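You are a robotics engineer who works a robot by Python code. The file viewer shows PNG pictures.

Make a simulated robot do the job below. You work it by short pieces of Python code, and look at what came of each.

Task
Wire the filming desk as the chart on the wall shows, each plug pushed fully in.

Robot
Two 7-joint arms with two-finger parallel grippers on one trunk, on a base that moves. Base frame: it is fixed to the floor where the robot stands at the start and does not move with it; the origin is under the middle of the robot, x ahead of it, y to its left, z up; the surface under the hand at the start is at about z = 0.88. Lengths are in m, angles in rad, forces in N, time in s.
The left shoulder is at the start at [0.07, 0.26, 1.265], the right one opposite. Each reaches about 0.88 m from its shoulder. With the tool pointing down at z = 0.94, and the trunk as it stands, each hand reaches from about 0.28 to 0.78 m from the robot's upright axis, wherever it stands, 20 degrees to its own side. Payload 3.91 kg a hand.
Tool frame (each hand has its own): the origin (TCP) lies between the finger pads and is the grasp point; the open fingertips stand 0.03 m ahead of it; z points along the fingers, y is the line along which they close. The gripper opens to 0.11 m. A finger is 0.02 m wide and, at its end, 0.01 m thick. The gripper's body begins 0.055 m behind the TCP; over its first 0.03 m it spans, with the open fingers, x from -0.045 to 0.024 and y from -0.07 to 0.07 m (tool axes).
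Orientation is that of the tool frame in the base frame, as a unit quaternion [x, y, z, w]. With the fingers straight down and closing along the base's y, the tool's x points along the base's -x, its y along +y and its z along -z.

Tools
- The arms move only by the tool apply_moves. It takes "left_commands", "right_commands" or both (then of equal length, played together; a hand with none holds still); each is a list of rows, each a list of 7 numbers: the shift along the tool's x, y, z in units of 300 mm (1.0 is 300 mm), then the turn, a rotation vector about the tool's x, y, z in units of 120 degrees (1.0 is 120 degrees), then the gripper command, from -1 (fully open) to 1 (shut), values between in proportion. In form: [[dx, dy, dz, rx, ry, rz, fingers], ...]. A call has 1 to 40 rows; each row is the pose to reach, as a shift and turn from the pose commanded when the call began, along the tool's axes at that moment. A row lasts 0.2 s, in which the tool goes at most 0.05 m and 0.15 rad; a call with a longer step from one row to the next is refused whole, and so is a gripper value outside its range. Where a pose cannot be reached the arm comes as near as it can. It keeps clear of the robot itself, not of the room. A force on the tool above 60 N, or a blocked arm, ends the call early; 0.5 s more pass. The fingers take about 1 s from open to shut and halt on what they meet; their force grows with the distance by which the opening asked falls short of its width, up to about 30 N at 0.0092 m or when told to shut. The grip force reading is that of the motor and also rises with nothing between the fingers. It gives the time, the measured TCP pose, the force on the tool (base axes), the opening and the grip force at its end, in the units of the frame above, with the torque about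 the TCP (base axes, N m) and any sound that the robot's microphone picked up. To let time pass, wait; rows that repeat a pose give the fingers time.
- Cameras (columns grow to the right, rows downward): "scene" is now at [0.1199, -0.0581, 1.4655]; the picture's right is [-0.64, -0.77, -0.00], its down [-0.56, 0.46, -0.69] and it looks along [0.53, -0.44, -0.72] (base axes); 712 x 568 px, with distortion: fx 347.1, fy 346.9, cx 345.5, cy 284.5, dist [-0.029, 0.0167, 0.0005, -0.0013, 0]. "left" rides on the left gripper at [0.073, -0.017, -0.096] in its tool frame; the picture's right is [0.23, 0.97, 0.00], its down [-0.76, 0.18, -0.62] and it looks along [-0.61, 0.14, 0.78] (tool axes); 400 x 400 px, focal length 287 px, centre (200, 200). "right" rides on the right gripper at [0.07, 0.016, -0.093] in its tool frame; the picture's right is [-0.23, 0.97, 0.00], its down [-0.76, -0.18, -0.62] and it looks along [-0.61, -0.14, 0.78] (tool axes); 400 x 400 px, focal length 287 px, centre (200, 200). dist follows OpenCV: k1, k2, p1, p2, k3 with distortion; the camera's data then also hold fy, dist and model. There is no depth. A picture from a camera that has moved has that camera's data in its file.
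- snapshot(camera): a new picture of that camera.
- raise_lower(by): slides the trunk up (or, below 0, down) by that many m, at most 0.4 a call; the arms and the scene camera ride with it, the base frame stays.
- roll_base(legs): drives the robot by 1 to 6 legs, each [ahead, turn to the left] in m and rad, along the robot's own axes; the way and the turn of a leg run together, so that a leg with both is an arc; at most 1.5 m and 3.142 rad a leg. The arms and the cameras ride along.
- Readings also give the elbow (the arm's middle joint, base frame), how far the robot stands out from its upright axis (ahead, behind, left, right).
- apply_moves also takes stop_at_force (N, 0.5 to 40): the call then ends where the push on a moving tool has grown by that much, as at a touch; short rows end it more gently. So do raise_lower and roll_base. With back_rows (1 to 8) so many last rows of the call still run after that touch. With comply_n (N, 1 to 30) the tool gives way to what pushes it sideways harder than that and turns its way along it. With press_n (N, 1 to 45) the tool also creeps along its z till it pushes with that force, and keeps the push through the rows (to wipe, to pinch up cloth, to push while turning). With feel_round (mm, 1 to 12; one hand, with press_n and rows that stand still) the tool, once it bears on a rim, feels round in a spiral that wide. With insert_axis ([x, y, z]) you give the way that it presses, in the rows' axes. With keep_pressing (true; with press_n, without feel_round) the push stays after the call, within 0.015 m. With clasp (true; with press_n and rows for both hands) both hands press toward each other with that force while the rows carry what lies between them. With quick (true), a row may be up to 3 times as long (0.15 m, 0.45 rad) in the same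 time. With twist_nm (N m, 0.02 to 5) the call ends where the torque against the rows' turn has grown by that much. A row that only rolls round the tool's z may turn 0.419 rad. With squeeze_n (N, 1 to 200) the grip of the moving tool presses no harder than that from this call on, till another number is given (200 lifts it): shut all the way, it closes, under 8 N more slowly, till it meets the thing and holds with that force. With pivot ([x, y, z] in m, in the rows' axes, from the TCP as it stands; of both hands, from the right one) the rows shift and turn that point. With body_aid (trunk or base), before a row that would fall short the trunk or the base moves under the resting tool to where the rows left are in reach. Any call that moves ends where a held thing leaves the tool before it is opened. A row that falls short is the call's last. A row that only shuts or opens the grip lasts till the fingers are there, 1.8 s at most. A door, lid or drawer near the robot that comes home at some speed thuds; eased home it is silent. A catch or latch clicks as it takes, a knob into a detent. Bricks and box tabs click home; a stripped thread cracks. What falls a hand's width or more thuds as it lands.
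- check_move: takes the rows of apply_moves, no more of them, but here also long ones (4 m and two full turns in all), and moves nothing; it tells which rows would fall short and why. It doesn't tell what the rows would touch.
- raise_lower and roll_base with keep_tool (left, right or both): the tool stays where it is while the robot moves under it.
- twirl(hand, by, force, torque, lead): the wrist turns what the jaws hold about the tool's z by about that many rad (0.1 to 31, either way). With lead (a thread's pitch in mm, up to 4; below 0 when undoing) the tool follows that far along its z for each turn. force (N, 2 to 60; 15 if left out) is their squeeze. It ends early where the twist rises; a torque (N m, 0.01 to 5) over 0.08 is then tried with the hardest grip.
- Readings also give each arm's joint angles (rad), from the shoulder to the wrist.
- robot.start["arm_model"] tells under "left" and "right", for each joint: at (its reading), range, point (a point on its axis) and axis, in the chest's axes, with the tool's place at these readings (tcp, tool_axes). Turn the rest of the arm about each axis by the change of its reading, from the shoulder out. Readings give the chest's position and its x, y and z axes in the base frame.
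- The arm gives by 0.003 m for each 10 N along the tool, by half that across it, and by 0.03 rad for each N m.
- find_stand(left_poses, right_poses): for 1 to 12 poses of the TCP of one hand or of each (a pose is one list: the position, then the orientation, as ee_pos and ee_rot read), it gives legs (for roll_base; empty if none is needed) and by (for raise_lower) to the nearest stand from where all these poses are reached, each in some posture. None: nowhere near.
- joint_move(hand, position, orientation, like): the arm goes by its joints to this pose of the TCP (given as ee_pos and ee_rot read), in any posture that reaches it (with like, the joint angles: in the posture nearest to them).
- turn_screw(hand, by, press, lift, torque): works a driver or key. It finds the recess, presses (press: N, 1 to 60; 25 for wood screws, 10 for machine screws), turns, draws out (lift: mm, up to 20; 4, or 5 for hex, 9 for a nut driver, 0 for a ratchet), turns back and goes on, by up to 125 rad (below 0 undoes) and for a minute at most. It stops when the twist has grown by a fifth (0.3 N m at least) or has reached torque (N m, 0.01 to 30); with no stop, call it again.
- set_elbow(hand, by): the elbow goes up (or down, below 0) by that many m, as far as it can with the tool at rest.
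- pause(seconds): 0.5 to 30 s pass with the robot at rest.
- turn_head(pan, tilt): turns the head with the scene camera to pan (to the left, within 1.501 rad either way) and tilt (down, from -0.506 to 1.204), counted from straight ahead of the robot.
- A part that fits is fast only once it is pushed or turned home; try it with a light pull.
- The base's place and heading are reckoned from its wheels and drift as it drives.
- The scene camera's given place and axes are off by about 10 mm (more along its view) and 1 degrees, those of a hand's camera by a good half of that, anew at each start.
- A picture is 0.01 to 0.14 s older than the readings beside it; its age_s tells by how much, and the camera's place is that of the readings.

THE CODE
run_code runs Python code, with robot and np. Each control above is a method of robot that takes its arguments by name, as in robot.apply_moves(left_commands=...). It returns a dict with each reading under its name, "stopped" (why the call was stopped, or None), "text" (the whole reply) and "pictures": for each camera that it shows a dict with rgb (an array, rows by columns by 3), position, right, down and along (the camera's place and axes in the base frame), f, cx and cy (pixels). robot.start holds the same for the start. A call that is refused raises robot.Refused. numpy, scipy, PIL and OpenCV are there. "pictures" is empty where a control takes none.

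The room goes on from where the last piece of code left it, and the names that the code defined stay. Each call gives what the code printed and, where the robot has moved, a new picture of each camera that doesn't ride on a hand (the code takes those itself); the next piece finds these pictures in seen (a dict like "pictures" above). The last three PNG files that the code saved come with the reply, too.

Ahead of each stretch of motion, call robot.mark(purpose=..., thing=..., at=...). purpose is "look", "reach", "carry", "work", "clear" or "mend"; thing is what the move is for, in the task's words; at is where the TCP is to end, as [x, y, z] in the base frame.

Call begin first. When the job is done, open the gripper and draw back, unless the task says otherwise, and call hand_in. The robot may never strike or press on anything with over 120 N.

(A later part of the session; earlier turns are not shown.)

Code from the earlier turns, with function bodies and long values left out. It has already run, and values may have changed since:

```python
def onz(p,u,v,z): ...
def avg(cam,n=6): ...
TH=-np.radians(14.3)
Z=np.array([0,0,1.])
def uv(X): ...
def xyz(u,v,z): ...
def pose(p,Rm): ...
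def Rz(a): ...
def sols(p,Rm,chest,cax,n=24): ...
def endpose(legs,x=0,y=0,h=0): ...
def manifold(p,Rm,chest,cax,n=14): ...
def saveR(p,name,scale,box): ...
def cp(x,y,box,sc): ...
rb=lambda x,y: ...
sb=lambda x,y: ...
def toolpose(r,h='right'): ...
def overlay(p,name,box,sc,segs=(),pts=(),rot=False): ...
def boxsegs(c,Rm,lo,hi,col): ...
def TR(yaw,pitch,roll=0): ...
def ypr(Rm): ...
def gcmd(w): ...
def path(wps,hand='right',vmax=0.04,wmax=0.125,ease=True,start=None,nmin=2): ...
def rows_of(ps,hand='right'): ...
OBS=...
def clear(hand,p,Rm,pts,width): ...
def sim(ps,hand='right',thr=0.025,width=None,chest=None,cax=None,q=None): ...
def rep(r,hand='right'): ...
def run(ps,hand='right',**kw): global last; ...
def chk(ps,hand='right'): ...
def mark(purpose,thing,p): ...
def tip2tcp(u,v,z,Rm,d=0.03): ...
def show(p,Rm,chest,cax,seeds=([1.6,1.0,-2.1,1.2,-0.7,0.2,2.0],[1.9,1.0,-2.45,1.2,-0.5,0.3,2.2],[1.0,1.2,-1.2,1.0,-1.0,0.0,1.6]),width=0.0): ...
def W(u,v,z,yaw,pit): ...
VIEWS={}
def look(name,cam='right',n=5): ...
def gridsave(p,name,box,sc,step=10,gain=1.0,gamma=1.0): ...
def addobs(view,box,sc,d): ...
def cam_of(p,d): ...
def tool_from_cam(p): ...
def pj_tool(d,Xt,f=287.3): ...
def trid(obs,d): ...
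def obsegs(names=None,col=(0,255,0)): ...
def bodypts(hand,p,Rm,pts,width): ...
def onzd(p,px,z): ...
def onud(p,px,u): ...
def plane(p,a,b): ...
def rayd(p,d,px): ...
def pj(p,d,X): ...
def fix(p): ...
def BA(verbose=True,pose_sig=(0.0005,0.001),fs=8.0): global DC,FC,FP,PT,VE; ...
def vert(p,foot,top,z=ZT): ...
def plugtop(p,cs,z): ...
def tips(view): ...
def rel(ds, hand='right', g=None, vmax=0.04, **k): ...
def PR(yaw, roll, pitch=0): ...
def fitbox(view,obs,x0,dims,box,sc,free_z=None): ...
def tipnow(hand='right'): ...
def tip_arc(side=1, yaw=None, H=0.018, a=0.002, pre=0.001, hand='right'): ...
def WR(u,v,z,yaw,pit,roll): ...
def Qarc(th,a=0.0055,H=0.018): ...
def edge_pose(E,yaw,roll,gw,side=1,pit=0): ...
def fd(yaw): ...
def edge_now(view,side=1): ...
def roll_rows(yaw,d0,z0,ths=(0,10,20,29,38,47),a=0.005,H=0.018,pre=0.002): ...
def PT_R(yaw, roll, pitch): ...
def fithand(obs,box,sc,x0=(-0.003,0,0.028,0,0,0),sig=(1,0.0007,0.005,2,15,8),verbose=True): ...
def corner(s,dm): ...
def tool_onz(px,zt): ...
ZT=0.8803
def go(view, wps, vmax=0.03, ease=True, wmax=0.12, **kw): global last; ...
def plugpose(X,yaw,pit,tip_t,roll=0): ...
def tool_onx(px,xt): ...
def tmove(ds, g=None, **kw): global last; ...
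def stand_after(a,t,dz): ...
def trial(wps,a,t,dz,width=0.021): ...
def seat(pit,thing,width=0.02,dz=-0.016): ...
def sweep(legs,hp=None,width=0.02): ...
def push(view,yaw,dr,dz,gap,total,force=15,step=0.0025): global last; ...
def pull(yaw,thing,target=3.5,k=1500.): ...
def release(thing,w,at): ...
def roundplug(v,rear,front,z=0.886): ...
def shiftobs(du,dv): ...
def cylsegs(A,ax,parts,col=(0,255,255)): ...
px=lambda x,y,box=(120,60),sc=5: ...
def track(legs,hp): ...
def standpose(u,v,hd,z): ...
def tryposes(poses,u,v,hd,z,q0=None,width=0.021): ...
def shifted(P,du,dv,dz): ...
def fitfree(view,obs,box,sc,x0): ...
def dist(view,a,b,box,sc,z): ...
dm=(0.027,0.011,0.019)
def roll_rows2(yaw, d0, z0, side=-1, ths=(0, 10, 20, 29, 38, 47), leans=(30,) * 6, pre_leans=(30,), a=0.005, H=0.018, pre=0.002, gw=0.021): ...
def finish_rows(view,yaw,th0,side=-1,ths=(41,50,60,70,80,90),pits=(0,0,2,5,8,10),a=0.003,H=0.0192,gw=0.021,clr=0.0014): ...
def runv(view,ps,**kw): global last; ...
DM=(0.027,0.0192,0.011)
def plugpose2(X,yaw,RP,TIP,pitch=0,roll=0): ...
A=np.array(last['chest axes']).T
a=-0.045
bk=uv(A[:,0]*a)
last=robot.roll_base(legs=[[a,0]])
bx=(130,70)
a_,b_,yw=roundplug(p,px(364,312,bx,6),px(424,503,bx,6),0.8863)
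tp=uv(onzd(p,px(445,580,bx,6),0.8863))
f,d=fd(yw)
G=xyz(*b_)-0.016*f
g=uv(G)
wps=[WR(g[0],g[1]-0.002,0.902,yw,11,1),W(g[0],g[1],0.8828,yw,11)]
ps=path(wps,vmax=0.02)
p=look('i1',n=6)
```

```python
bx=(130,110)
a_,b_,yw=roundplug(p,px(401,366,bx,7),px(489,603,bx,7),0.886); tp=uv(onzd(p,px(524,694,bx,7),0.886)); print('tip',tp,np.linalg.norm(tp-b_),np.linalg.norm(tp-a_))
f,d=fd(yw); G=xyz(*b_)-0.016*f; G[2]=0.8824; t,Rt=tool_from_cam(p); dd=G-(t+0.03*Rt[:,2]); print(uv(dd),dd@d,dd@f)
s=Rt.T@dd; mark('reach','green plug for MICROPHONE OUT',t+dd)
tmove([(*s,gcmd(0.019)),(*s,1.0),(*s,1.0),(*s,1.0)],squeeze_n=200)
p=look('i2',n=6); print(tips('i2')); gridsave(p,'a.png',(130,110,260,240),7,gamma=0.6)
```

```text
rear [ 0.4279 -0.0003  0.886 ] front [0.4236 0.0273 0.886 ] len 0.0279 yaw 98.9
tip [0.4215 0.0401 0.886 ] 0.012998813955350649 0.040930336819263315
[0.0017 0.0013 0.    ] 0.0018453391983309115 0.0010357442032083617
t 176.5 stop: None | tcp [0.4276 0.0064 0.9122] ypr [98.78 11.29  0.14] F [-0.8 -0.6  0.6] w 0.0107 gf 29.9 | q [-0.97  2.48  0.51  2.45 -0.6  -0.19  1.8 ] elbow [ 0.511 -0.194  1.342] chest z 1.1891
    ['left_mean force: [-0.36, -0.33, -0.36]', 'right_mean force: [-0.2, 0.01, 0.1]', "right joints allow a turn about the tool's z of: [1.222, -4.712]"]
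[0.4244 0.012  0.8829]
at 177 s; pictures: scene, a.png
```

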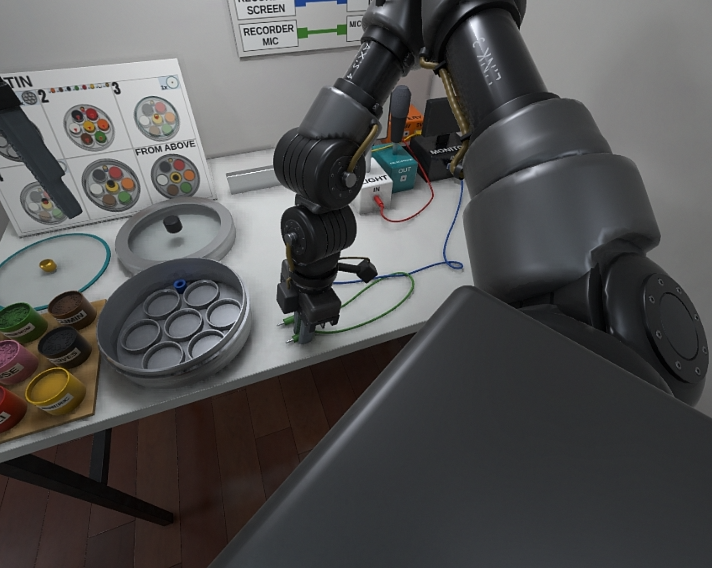

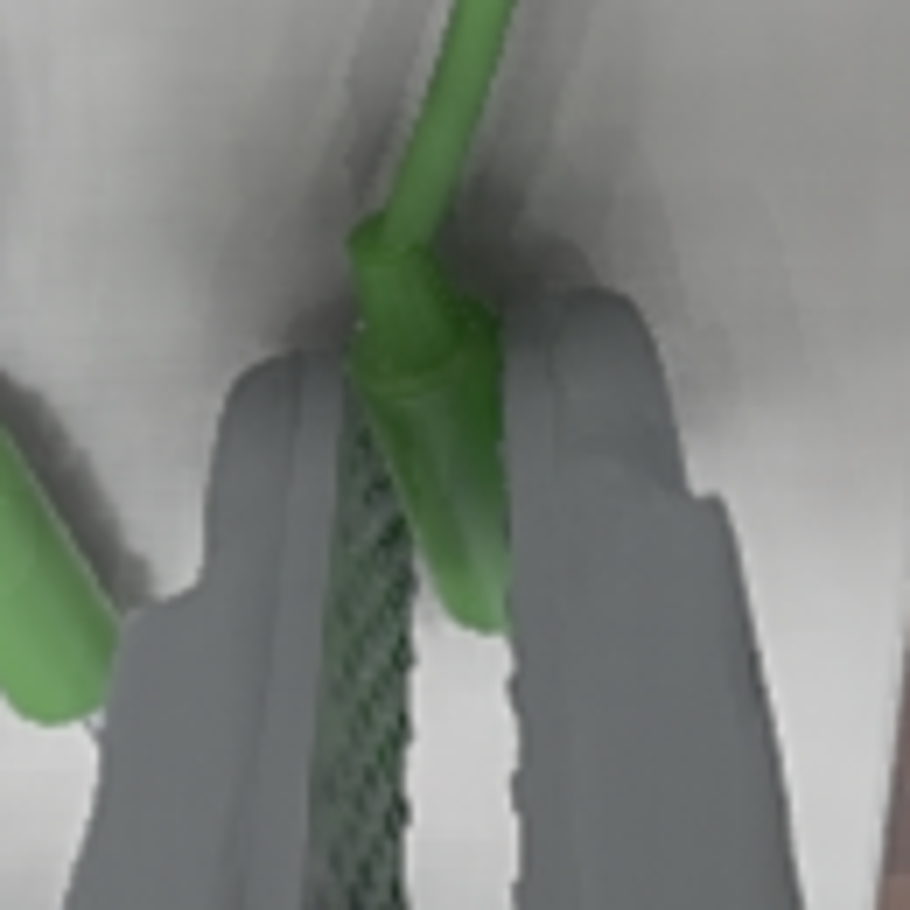

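```python
t,Rt=tool_from_cam(p); yw,PIT,_=ypr(Rt); f,d=fd(yw)
rear=onzd(p,px(427,345,bx,7),0.886); TIP=Rt.T@(rear+0.041*f-t); RP=Rt.T@PR(yw,0,0); print(uv(rear),TIP,PIT)
S=xyz(0.7605,-0.3322,0.919); YW=1.9; f,d=fd(YW)
fin=plugpose2(S-0.012*f+Z*0.001,YW,RP,TIP,roll=15); print(ypr(fin[1]),uv(fin[0]))
wps=[W(0.445,-0.002,0.925,96,11),W(0.53,-0.13,1.0,62,11),WR(0.63,-0.28,1.0,22,11,8),plugpose2(S-0.04*f+Z*0.025,YW+2,RP,TIP,roll=15),fin]
ps=path(wps,vmax=0.045); sim(ps,width=0.012,thr=0.03)
mark('carry','green plug to MICROPHONE OUT',ps[-1][0]); run(ps)
p=look('i3',n=8); t,Rt=tool_from_cam(p); print(uv(t+Rt@TIP)); gridsave(p,'a.png',(0,0,400,400),2.4,gamma=0.7); gridsave(p,'b.png',(110,100,300,280),5,gamma=0.6)
```

```text
[0.4259 0.0002 0.886 ] [-0.0292  0.0004  0.0327] 11.32
[ 1.9  11.32 15.11] [ 0.7137 -0.341   0.9454]
sim rows 17 err 0.0002 q [-0.63  1.89  0.14  1.27 -0.82  0.54  2.13] elbow [ 0.424 -0.401  1.27 ] {'fing-micbase': (0.029, 16), 'fing-table': (0.025, 0)}
t 180.4 stop: None | tcp [ 0.7159 -0.3402  0.9455] ypr [ 1.84 11.53 14.97] F [-0.8 -0.6 -0.7] w 0.0107 gf 30.4 | q [-0.63  1.89  0.14  1.27 -0.82  0.54  2.13] elbow [ 0.425 -0.4    1.27 ] chest z 1.1884
    ["right joints allow a turn about the tool's z of: [1.047, -6.283]"]
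[ 0.75   -0.3323  0.9219]
at 180 s; pictures: scene, a.png, b.png
```

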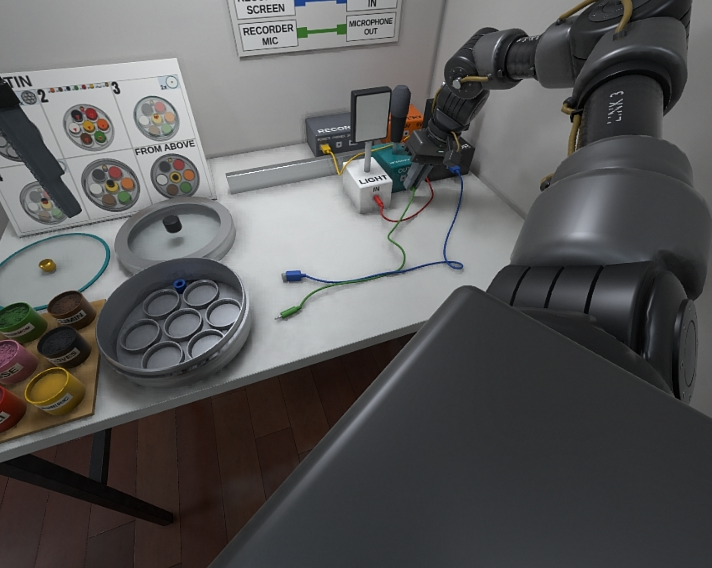

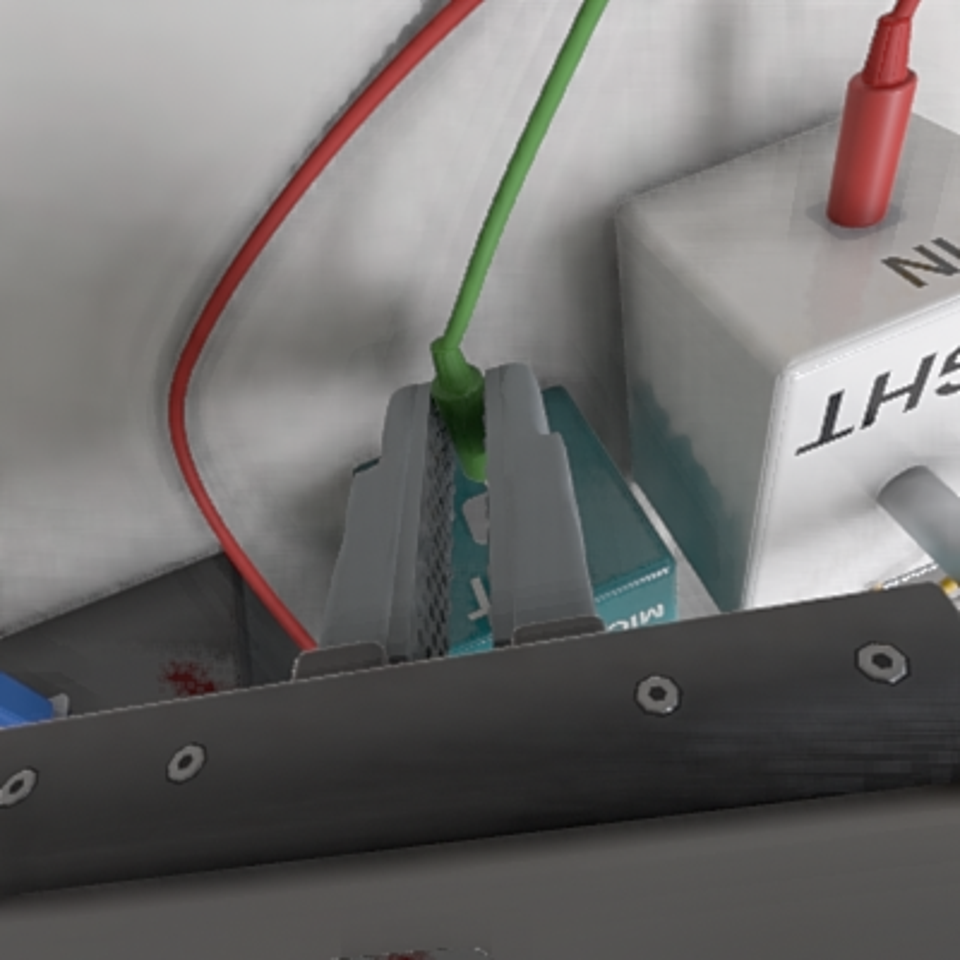

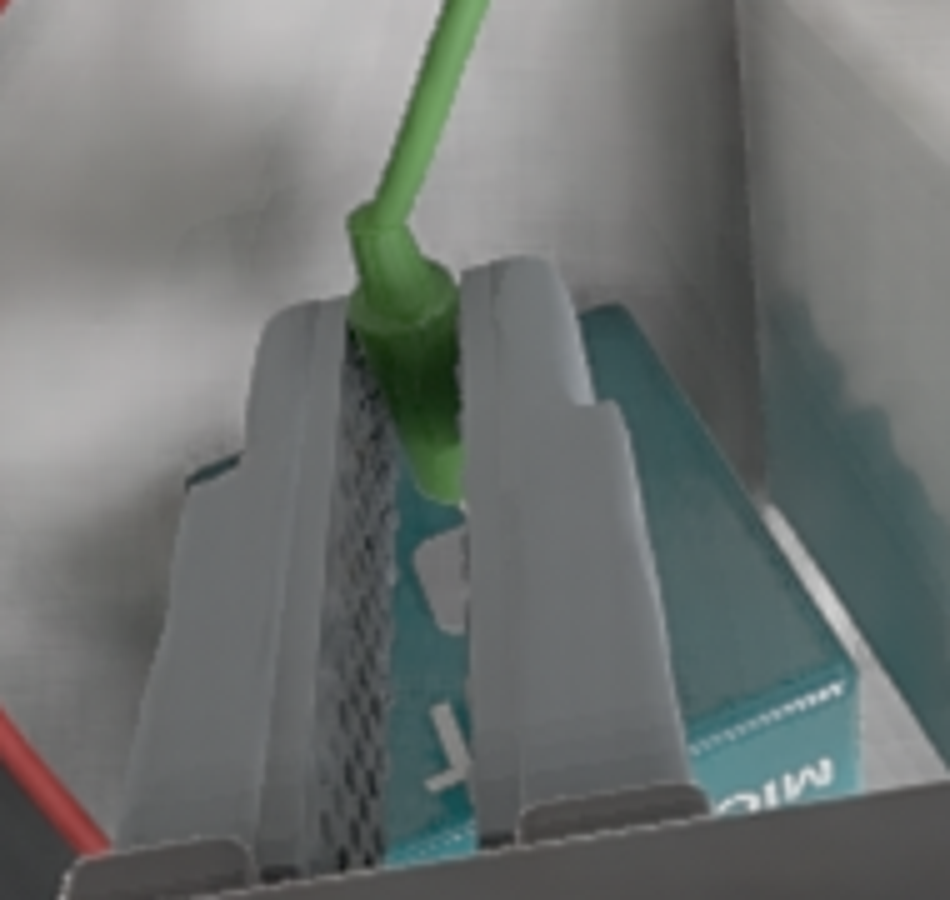

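```python
bx=(110,100)
A_=uv(onzd(p,px(181,478,bx,5),ZT)); B_=uv(onzd(p,px(620,300,bx,5),ZT)); print(A_,B_,(A_+B_)/2,np.degrees(np.arctan2(A_[0]-B_[0],B_[1]-A_[1])))
g7=VIEWS['g7']; cs=[np.round(uv(onud(g7,px(*q_,(320,150),14),0.9734)),4) for q_ in [(128,300),(552,188),(735,390),(282,505)]]; print(cs,np.mean(cs,0))
def plate(S,yaw,hw,hh):
    f,d=fd(yaw); c=[S+d*a*hw+Z*b*hh for a,b in [(-1,-1),(1,-1),(1,1),(-1,1)]]; return [(c[i],c[(i+1)%4],'red') for i in range(4)]
for uu in (0.759,0.7605,0.762): print(uu,[np.round(uv(onud(p,px(*q_,bx,5),uu)),4) for q_ in [(408,545),(444,642)]])
S=xyz(0.7605,-0.3322,0.919)
overlay(fix(p),'a.png',(175,185,235,245),15,segs=plate(S,1.9,0.008,0.008),pts=[(S,'red'),(t+Rt@TIP,'yellow')])
```

```text
[ 0.7626 -0.3692  0.8803] [ 0.7608 -0.2985  0.8803] [ 0.7617 -0.3338  0.8803] 1.4990742631470064
[array([ 0.9734, -0.3322,  0.9108]), array([ 0.9734, -0.3157,  0.911 ]), array([ 0.9734, -0.3162,  0.927 ]), array([ 0.9734, -0.3323,  0.9268])] [ 0.9734 -0.3241  0.9189]
0.759 [array([ 0.759 , -0.3418,  0.9113]), array([ 0.759 , -0.3422,  0.9282])]
0.7605 [array([ 0.7605, -0.3418,  0.91  ]), array([ 0.7605, -0.3422,  0.9271])]
0.762 [array([ 0.762 , -0.3417,  0.9088]), array([ 0.762 , -0.3421,  0.926 ])]
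at 180 s; pictures: a.png
```

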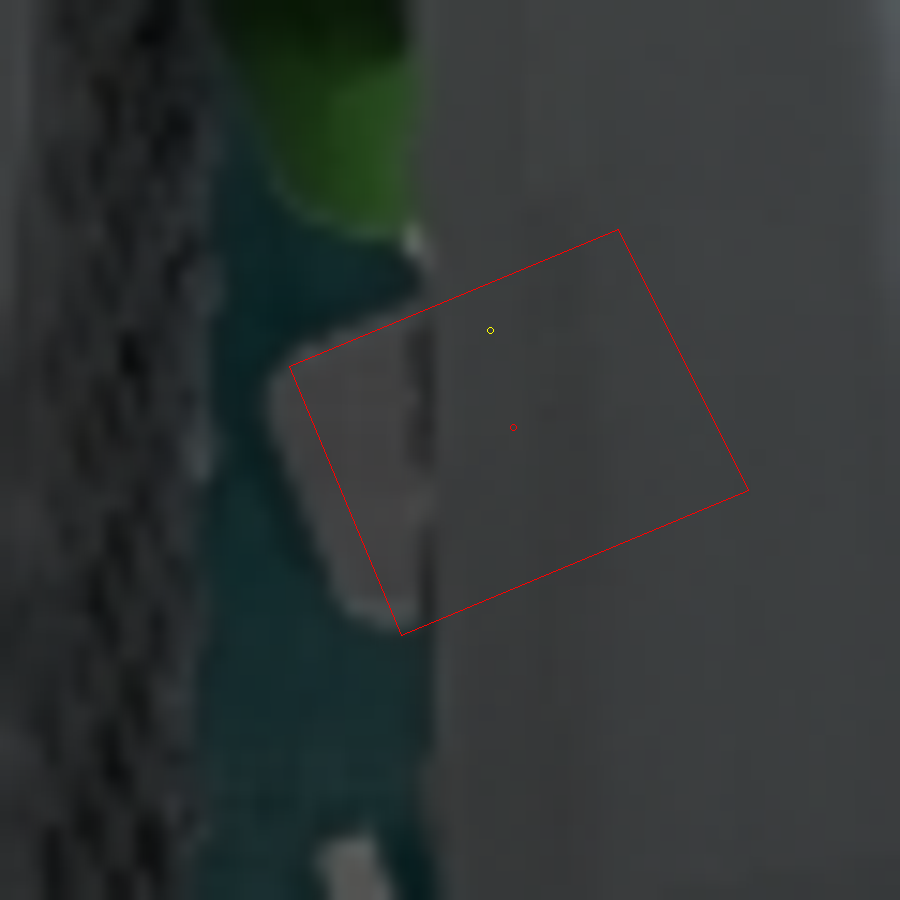

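```python
S=xyz(0.7602,-0.3338,0.9189); f,d=fd(1.7); e=S-(t+Rt@TIP); print(e@f,e@d,e[2])
mark('work','green plug into MICROPHONE OUT',t+e+f*0.013)
push('i3',1.7,e@d,e[2],e@f-0.001,0.033,force=15)
p=look('i4'); t,Rt=tool_from_cam(p); e=S-(t+Rt@TIP); print('gap',e@f,'right',e@d,'up',e[2]); gridsave(p,'a.png',(110,100,300,280),5,gamma=0.6)
```

```text
0.010113997525609566 0.0018083300977899588 -0.003034169723443614
t 183.5 stop: stopped in row 11 (right hand): the force on the tool changed by as much as was asked; the commanded pose now lies on the row's line, as far along as the tool got | tcp [ 0.7401 -0.3426  0.9457] ypr [ 2.   10.98 14.77] F [-3.6 -2.6  2.2] w 0.0108 gf 29.6 | q [-0.8   1.96  0.19  1.13 -0.73  0.65  2.15] elbow [ 0.446 -0.372  1.271] chest z 1.1885
    ["right joints allow a turn about the tool's z of: [1.047, -6.283]", 'heard: snap', "stopped in row 11 (right hand): the force on the tool changed by as much as was asked; the commanded pose now lies on the row's line, as far along as the tool got"]
gap -0.014073684913919166 right 0.0006700800583073263 up -0.0025339510440195445
at 184 s; pictures: scene, a.png
```

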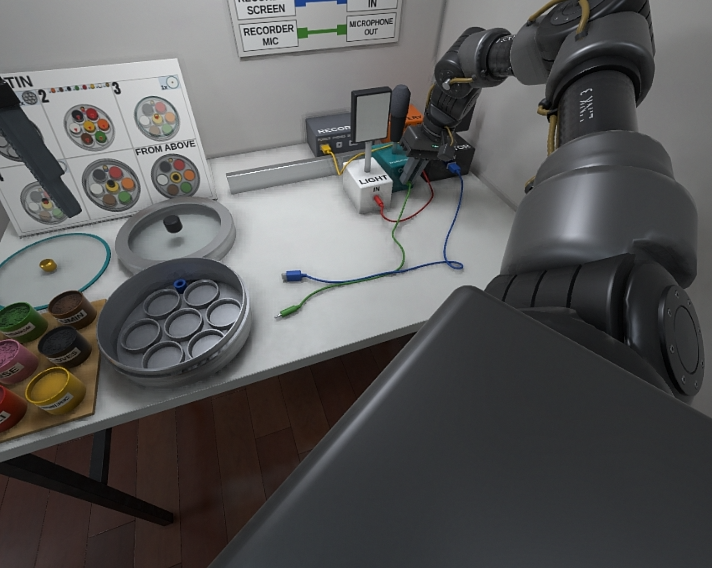

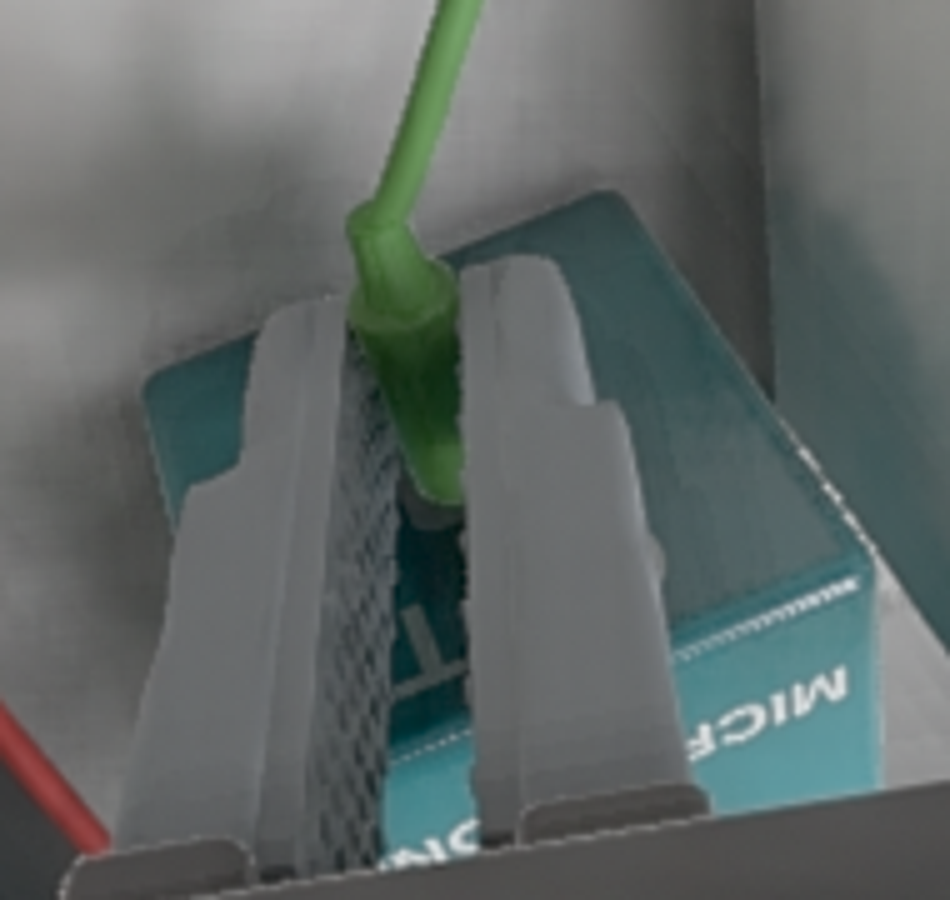

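```python
pull(1.7,'green plug in MICROPHONE OUT',target=3.2)
p=look('i5'); t,Rt=tool_from_cam(p); e=S-(t+Rt@TIP); print('gap',e@f,'right',e@d,'up',e[2]); gridsave(p,'a.png',(110,100,300,280),5,gamma=0.6)
s=avg('scene',8); VIEWS['sc4']=s; gridsave(s,'b.png',(265,200,485,340),4.5,gamma=0.9)
```

```text
t 184.4 stop: None | tcp [ 0.7397 -0.3425  0.9454] ypr [ 1.97 11.8  14.75] F [ 4.7 -3.2  2.3] w 0.0108 gf 30.1 | q [-0.78  1.96  0.19  1.16 -0.74  0.63  2.15] elbow [ 0.443 -0.379  1.269] chest z 1.1886
    ['left_mean force: [0.18, 0.4, 0.09]', 'right_mean force: [3.34, -3.62, 2.31]', "right joints allow a turn about the tool's z of: [1.047, -6.283]"]
mean pull 4.0
gap -0.014327246444916 right 0.0012841107877107174 up -0.0004462784111076701
at 184 s; pictures: scene, a.png, b.png
```

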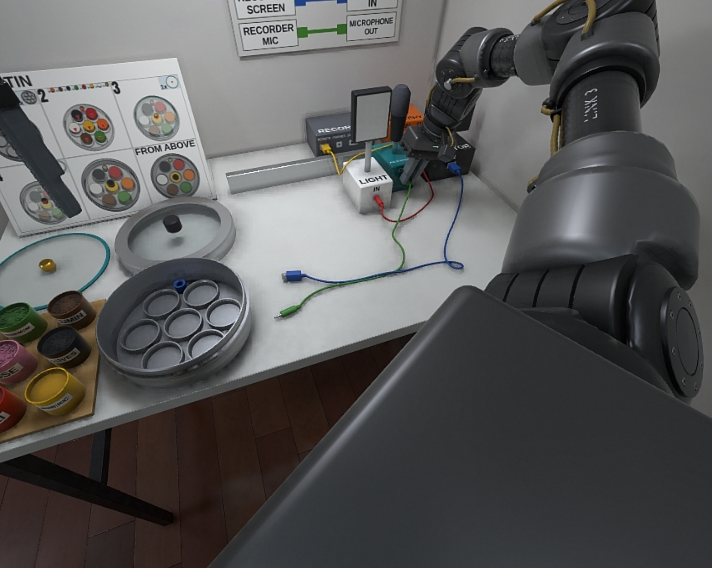

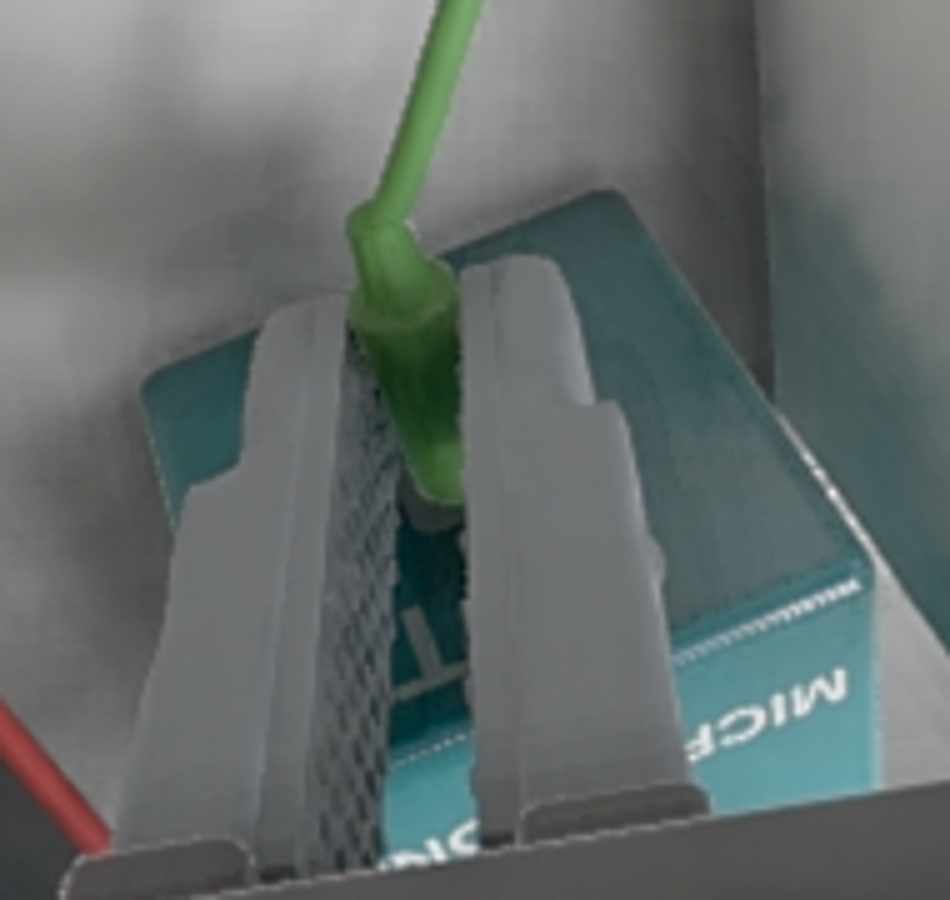

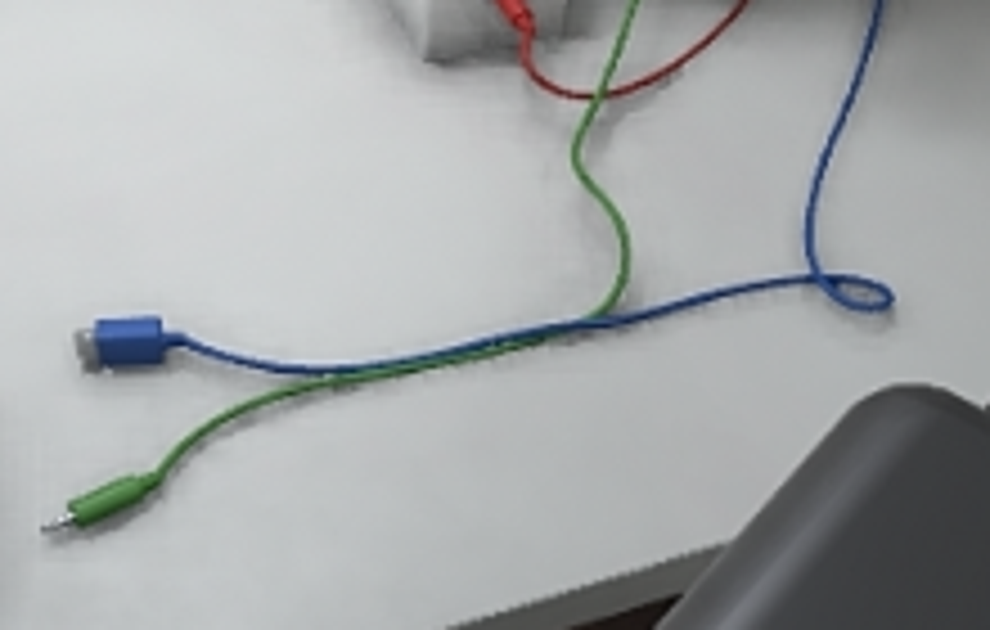

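```python
def tryins(u,v,hd,z,wps,q0=None,width=0.02):
    c_,A_=standpose(u,v,hd,z); q=np.array([-0.5,2.4,-0.1,1.5,-0.8,0.8,2.1]) if q0 is None else q0
    ps=path(wps[1:],start=wps[0][:2]); print((u,v,hd,z),end=' '); return sim(ps,width=width,chest=c_,cax=A_,q=q,thr=0.03)
for pit in (-6,0,6,12):
    print('pit',pit)
    for st in [(0.36,0.16,16,1.237),(0.34,0.15,22,1.237),(0.30,0.15,25,1.237)]:
        tryins(*st,[W(0.94,-0.33,1.15,1,pit),W(0.94,-0.281,1.0,1,pit),W(0.94,-0.281,0.915,1,pit),W(0.957,-0.281,0.915,1,pit)])
c=np.array(last['chest position']); A=np.array(last['chest axes']).T; h=np.arctan2(A[1,0],A[0,0]); print(uv(c),np.degrees(h-TH))
```

```text
pit -6
(0.36, 0.16, 16, 1.237) sim rows 8 err 0.0001 q [-0.93  2.29  0.07  1.52 -0.68  0.53  2.38] elbow [ 0.789 -0.281  1.363] {'fing-rail': (0.022, 6), 'fing-rec': (0.002, 7)}
(0.34, 0.15, 22, 1.237) sim rows 8 err 0.0001 q [-0.84  2.19 -0.01  1.52 -0.71  0.52  2.35] elbow [ 0.788 -0.283  1.36 ] {'fing-rail': (0.022, 6), 'fing-rec': (0.002, 7)}
(0.3, 0.15, 25, 1.237) sim rows 8 err 0.0001 q [-0.9   2.18 -0.02  1.36 -0.71  0.61  2.31] elbow [ 0.774 -0.259  1.347] {'fing-rail': (0.022, 6), 'fing-rec': (0.002, 7)}
pit 0
(0.36, 0.16, 16, 1.237) sim rows 8 err 0.0001 q [-0.85  2.23  0.06  1.62 -0.65  0.38  2.4 ] elbow [ 0.77  -0.302  1.368] {'cam-mic': (0.025, 5), 'fing-rail': (0.022, 6), 'fing-rec': (0.006, 7)}
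(0.34, 0.15, 22, 1.237) sim rows 8 err 0.0001 q [-0.74  2.12 -0.04  1.62 -0.7   0.36  2.36] elbow [ 0.767 -0.307  1.362] {'cam-mic': (0.025, 5), 'fing-rail': (0.022, 6), 'fing-rec': (0.006, 7)}
(0.3, 0.15, 25, 1.237) sim rows 8 err 0.0001 q [-0.78  2.11 -0.05  1.47 -0.69  0.45  2.32] elbow [ 0.754 -0.284  1.352] {'cam-mic': (0.025, 5), 'fing-rail': (0.022, 6), 'fing-rec': (0.006, 7)}
pit 6
(0.36, 0.16, 16, 1.237) sim rows 8 err 0.0001 q [-0.78  2.17  0.04  1.71 -0.63  0.23  2.4 ] elbow [ 0.75  -0.323  1.367] {'cam-mic': (0.023, 5), 'fing-rail': (0.02, 6), 'fing-rec': (0.008, 7)}
(0.34, 0.15, 22, 1.237) sim rows 8 err 0.0001 q [-0.63  2.04 -0.07  1.71 -0.71  0.21  2.35] elbow [ 0.745 -0.331  1.357] {'cam-mic': (0.023, 5), 'fing-rail': (0.02, 6), 'fing-rec': (0.008, 7)}
(0.3, 0.15, 25, 1.237) sim rows 8 err 0.0001 q [-0.66  2.04 -0.08  1.57 -0.69  0.29  2.32] elbow [ 0.732 -0.31   1.35 ] {'cam-mic': (0.023, 5), 'fing-rail': (0.02, 6), 'fing-rec': (0.008, 7)}
pit 12
(0.36, 0.16, 16, 1.237) sim rows 8 err 0.0001 q [-0.71  2.09  0.02  1.79 -0.61  0.08  2.38] elbow [ 0.73  -0.345  1.361] {'wrist-mic': (0.013, 6), 'flange-mic': (0.023, 6), 'cam-lightpanel': (0.024, 4), 'cam-mic': (0.023, 6), 'fing-rail': (0.019, 6), 'fing-rec': (0.008, 7)}
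(0.34, 0.15, 22, 1.237) sim rows 8 err 0.0001 q [-0.5   1.95 -0.11  1.79 -0.73  0.06  2.32] elbow [ 0.719 -0.358  1.342] {'wrist-mic': (0.013, 6), 'flange-mic': (0.023, 6), 'cam-lightpanel': (0.024, 4), 'cam-mic': (0.023, 6), 'fing-rail': (0.019, 6), 'fing-rec': (0.008, 7)}
(0.3, 0.15, 25, 1.237) sim rows 8 err 0.0001 q [-0.52  1.94 -0.12  1.66 -0.72  0.13  2.29] elbow [ 0.708 -0.337  1.339] {'wrist-mic': (0.013, 6), 'flange-mic': (0.023, 6), 'cam-lightpanel': (0.024, 4), 'cam-mic': (0.023, 6), 'fing-rail': (0.019, 6), 'fing-rec': (0.008, 7)}
[-0.0196  0.0598  1.1886] 29.014399932300478
at 184 s; pictures: none, as the robot has not moved
```

```python
s=VIEWS['sc4']; print(uv(onz(s,265+128/4.5,200+340/4.5,0.89)),uv(onz(s,265+108/4.5,200+500/4.5,0.886)))
wps=[WR(0.735,-0.345,0.95,2,11,15)+(gcmd(0.021),),WR(0.66,-0.25,1.01,25,7,18),WR(0.585,-0.09,1.0,60,2,26),WR(0.563,-0.02,0.945,74,0,30)]
release('green plug in MICROPHONE OUT',0.021,wps[0][0])
ps=path(wps,vmax=0.045); sim(ps,width=0.021,thr=0.03)
mark('reach','blue plug for RECORDER SCREEN',ps[-1][0]); run(ps)
p=look('j0',n=8); print(tips('j0')); gridsave(p,'a.png',(0,0,400,400),2.4,gamma=0.8); gridsave(p,'b.png',(140,110,220,190),11,gamma=0.7)
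```

```text
[ 0.5724 -0.0043  0.89  ] [0.494  0.0238 0.886 ]
t 185.5 stop: None | tcp [ 0.7409 -0.3415  0.9442] ypr [ 1.94 11.3  14.92] F [-0.3 -0.2 -0.5] w 0.0205 gf 0.2 | q [-0.8   1.96  0.2   1.14 -0.73  0.64  2.15] elbow [ 0.443 -0.375  1.27 ] chest z 1.1886
    ["right joints allow a turn about the tool's z of: [1.047, -6.283]"]
sim rows 13 err 0.0001 q [-0.97  2.49  0.41  1.63 -0.71  0.95  1.71] elbow [ 0.51  -0.193  1.341] {'fing-micbase': (0.009, 0)}
t 188.6 stop: None | tcp [ 0.5739 -0.0245  0.976 ] ypr [74.07  0.24 29.94] F [ 0.  -0.2  0.4] w 0.0205 gf 0.1 | q [-0.96  2.49  0.43  1.64 -0.73  0.95  1.7 ] elbow [ 0.507 -0.195  1.341] chest z 1.1872
    ["right joints allow a turn about the tool's z of: [1.396, -4.712]"]
[ 0.561  -0.0189  0.9487]
at 189 s; pictures: scene, a.png, b.png
```

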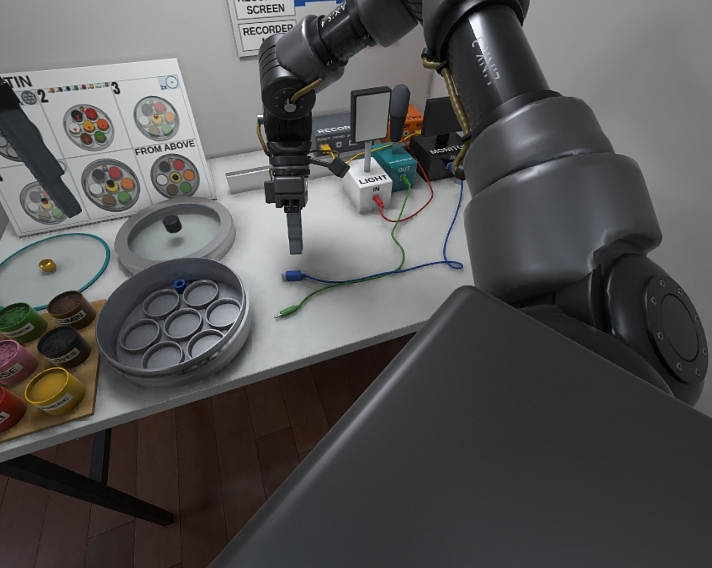

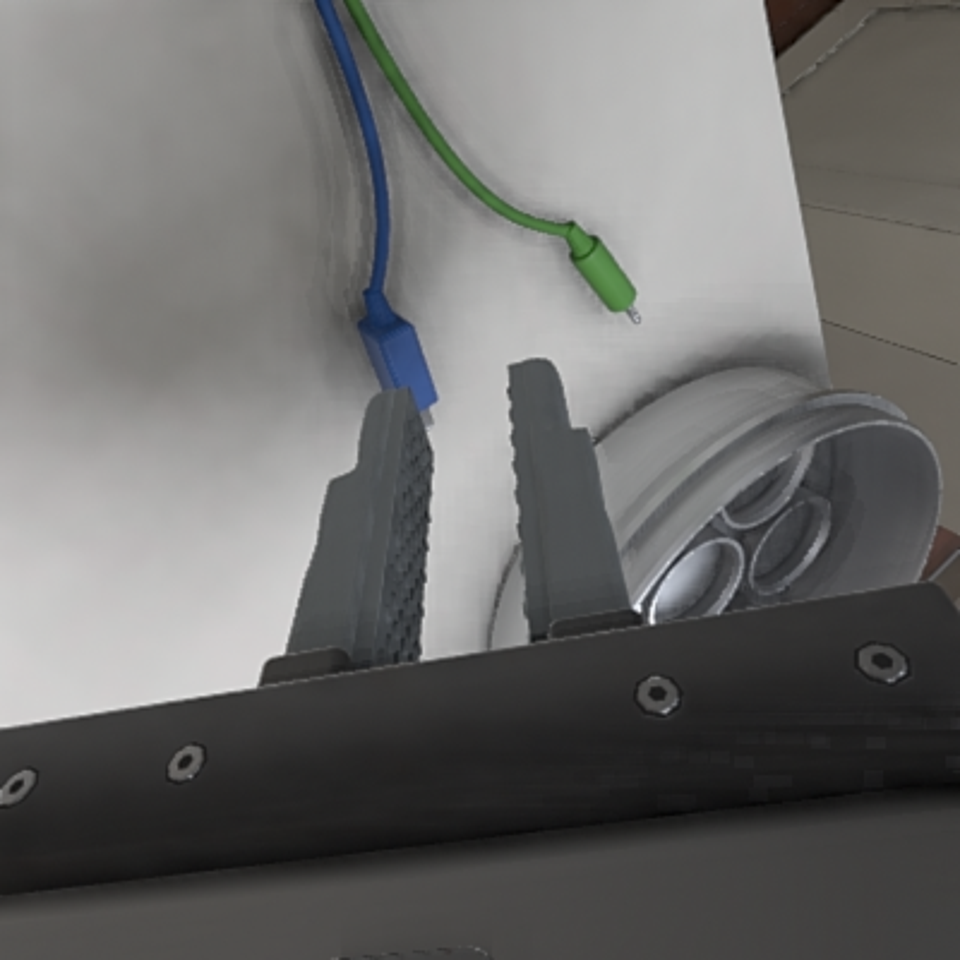

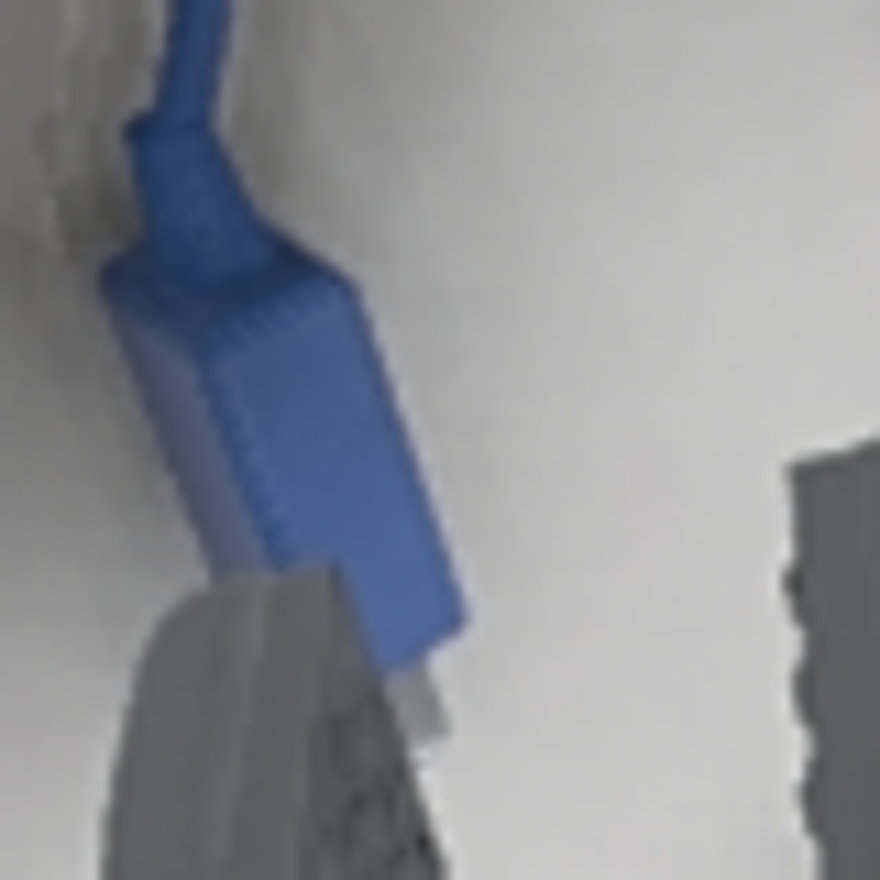

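```python
xb=fitbox('j0',[((-1,-1,-1),(97,275)),((-1,-1,1),(205,362)),((-1,1,1),(354,277)),((1,1,1),(471,622))],[0.558,-0.005,ZT+0.0095,74,0],dm,(140,110),11)
xn2=fitfree('j0',[((-1,-1,-1),(97,275)),((-1,-1,1),(205,362)),((-1,1,1),(354,277)),((1,1,1),(471,622))],(140,110),11,[0.558,-0.005,74,0.027,0.011,0.019])
YW=xb[3]; f,d=fd(YW); C=xyz(xb[0],xb[1],ZT+0.0098)
E=C+Z*0.0098+Z*0.0025+0.0003*d-0.0045*f
wps=[edge_pose(E+Z*0.015,YW,30,0.021,side=-1),edge_pose(E,YW,30,0.021,side=-1)]
ps=path(wps,vmax=0.025); sim(ps,width=0.021)
mark('reach','blue plug for RECORDER SCREEN',ps[-1][0]); go('j0',wps,vmax=0.025)
p=look('j1',n=8); print(uv(edge_now('j1',-1)-C)); gridsave(p,'b.png',(150,120,250,220),9,gamma=0.7)
```

```text
[ 0.5596 -0.0056  0.8889 75.4777 -0.2415] [-0.6 -0.4 -0.2 -0.4  0.1  0.2  0.8  0.6 -0.5]
[ 0.5596 -0.0059 75.0085  0.0261  0.0109  0.018 ] [ 0.  -0.  -0.2 -0.3  0.   0.4  0.2 -0.1]
sim rows 3 err 0.0000 q [-1.09  2.52  0.44  1.56 -0.67  0.91  1.68] elbow [ 0.524 -0.175  1.307] {'fing-table': (0.008, 2)}
t 189.7 stop: None | tcp [ 0.5807 -0.0167  0.9214] ypr [75.35 -0.15 30.09] F [ 0.9 -0.2 -0.4] w 0.0205 gf 0.1 | q [-1.1   2.52  0.44  1.56 -0.67  0.91  1.68] elbow [ 0.523 -0.173  1.305] chest z 1.1872
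    ["right joints allow a turn about the tool's z of: [1.396, -4.712]"]
[ 0.0008 -0.0036  0.0086]
at 190 s; pictures: scene, b.png
```

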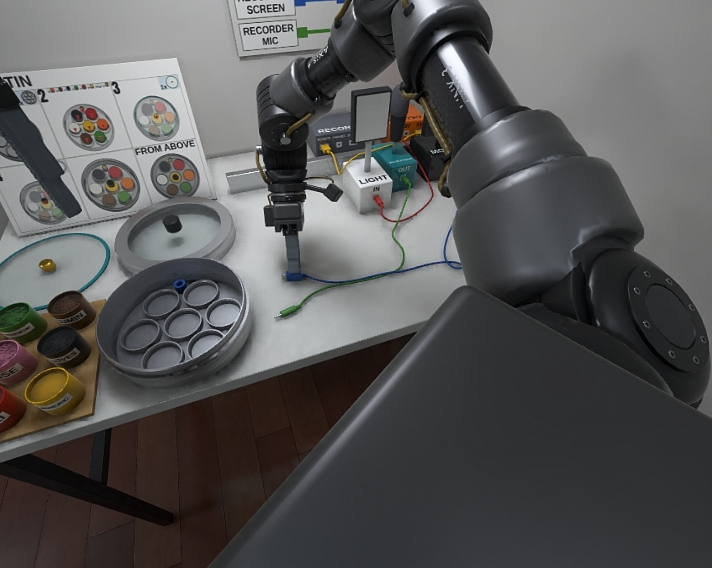

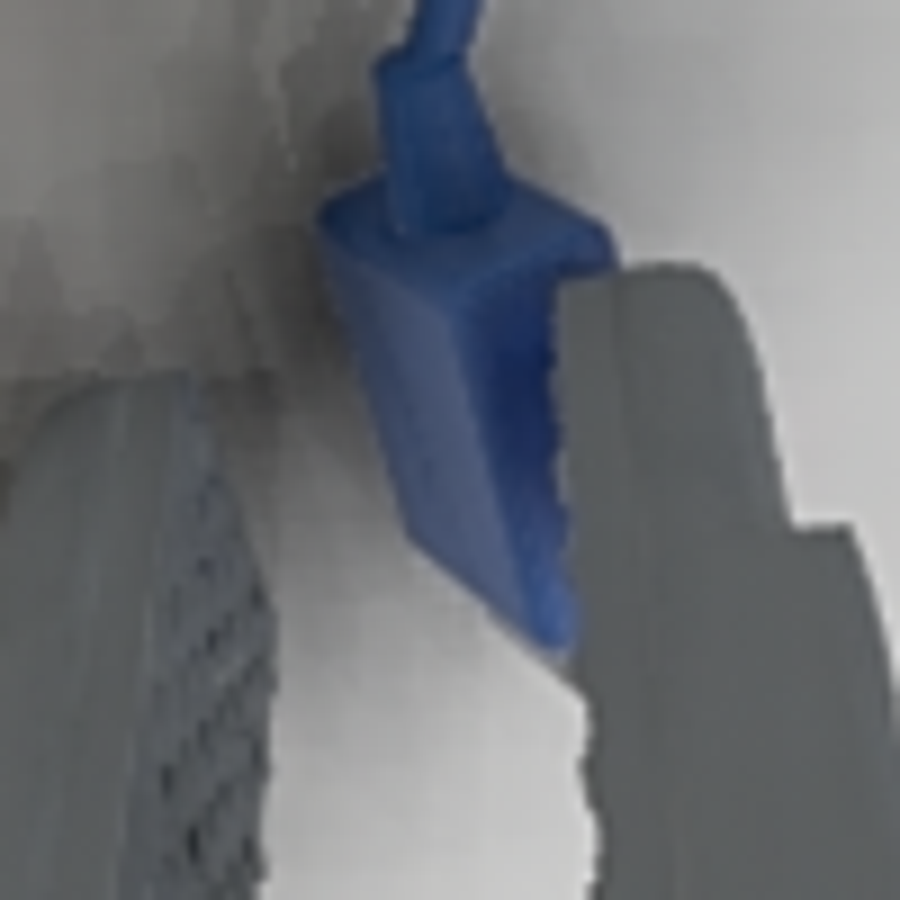

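```python
xb=fitbox('j1',[((-1,-1,-1),(314,214)),((-1,-1,1),(450,316)),((-1,1,1),(608,222)),((1,-1,1),(556,660)),((1,-1,-1),(409,540))],[xb[0],xb[1],ZT+0.0085,YW,0],dm,(150,120),9)
en=edge_now('j1',-1); Cb=xyz(*xb[:3]); f,d=fd(xb[3]); eb=((en-Cb)@d,(en-Cb)@f,(en-Cb)[2]); print('eb',eb)
for i in range(3):
    q_=avg('right',1); t,Rt=tool_from_cam(q_); print(uv(t))
print(uv(toolpose(last)[0]))
# same fit for the state before the first blue roll, for comparison: eb was (0.0000,-0.0027,0.0148), then z0=-0.0034-0.0008
```

```text
[ 0.5604 -0.006   0.8878 76.2313  0.8017] [-0.8 -0.5  0.2 -0.7 -0.   0.6 -0.   0.3  0.8  0.5 -0.5]
eb (np.float64(0.0007340788488288039), np.float64(-0.0031070822350796057), np.float64(0.01091870220423996))
[ 0.5835 -0.0151  0.9196]
[ 0.5835 -0.0151  0.9196]
[ 0.5835 -0.0151  0.9196]
[ 0.5807 -0.0167  0.9214]
at 190 s; pictures: none, as the robot has not moved
```

```python
ps=roll_rows2(76.0,0.0002,-0.0012,ths=(0,10,20,29,38,46),leans=(30,)*6,pre_leans=(),a=0.0055,H=0.0185)
sim(ps,width=0.021)
mark('work','blue plug (roll it off its edge into the jaws)',ps[-1][0])
run(ps,stop_at_force=18)
p=look('j2',n=8); gridsave(p,'a.png',(150,120,250,220),9,gamma=0.6)
```

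```text
sim rows 6 err 0.0001 q [-1.09  2.5   0.46  1.63 -0.67  0.85  1.72] elbow [ 0.525 -0.181  1.306] {'fing-table': (0.001, 5)}
t 191.5 stop: None | tcp [ 0.5682 -0.0146  0.9162] ypr [75.26 -0.12 30.2 ] F [-1.3  0.4  0.9] w 0.0204 gf 0.1 | q [-1.1   2.5   0.46  1.62 -0.66  0.86  1.72] elbow [ 0.524 -0.182  1.305] chest z 1.1879
    ["right joints allow a turn about the tool's z of: [1.396, -4.712]"]
at 191 s; pictures: scene, a.png
```

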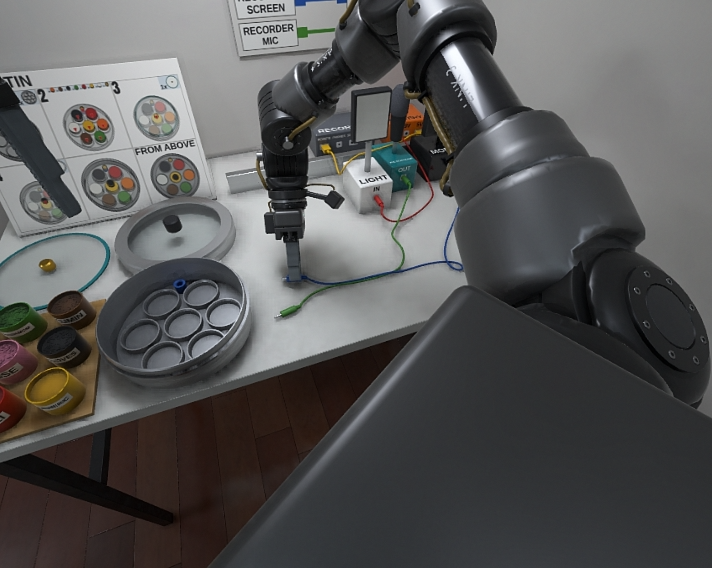

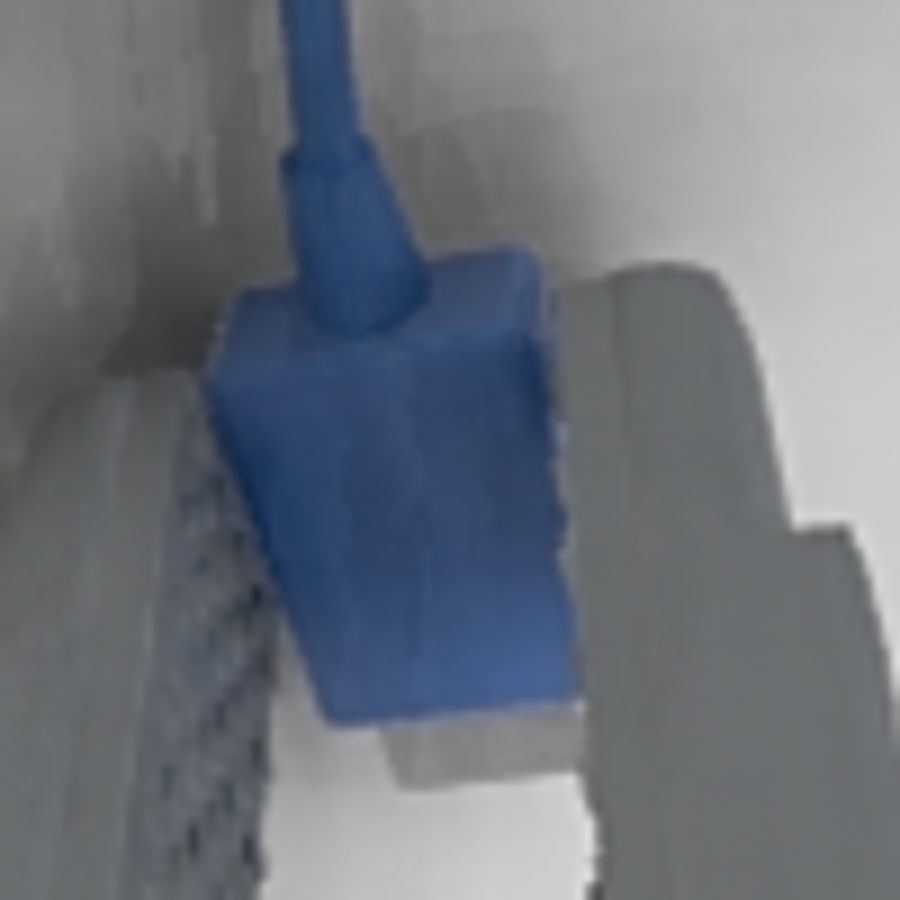

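```python
obs=[(corner((-1,-1,-1),DM),(238,290)),(corner((-1,1,-1),DM),(537,243)),(corner((-1,1,1),DM),(523,338)),(corner((-1,-1,1),DM),(202,384)),(corner((1,-1,1),DM),(329,729))]
x=fithand(obs,(150,120),9,x0=(-0.003,0,0.031,0,5,0),sig=(1,0.001,0.005,5,15,8))
t,Rt=tool_from_cam(p); Rp=Rt@PT_R(*x[3:]); print('centre',uv(t+Rt@x[:3]),'fwd',uv(Rp[:,0]),'left',uv(Rp[:,1]),'tilt from edge',90-np.degrees(np.arcsin(Rp[2,1])))
print(uv(t),uv(toolpose(last)[0]),uv(edge_now('j2',-1)))
for s_ in [(-1,-1,-1),(1,-1,-1)]: print(s_,(t+Rt@x[:3]+Rp@corner(s_,DM))[2])
```

```text
x [-0.0043  0.0001  0.0323  0.1635  7.4974  0.2734] sd [0.0008 0.0003 0.0013 0.6243 1.2051 1.0998] res [-0.  -0.1  0.1 -0.2 -0.3  0.   0.3  0.2 -0.2  0.1]
centre [ 0.5522 -0.0056  0.889 ] fwd [0.2528 0.9675 0.0047] left [-0.7661  0.1973  0.6117] tilt from edge 52.28980025530794
[ 0.567  -0.0138  0.9169] [ 0.5682 -0.0146  0.9162] [ 0.5438 -0.0078  0.8961]
(-1, -1, -1) 0.8787395538096322
(1, -1, -1) 0.8788657482479488
at 191 s; pictures: none, as the robot has not moved
```

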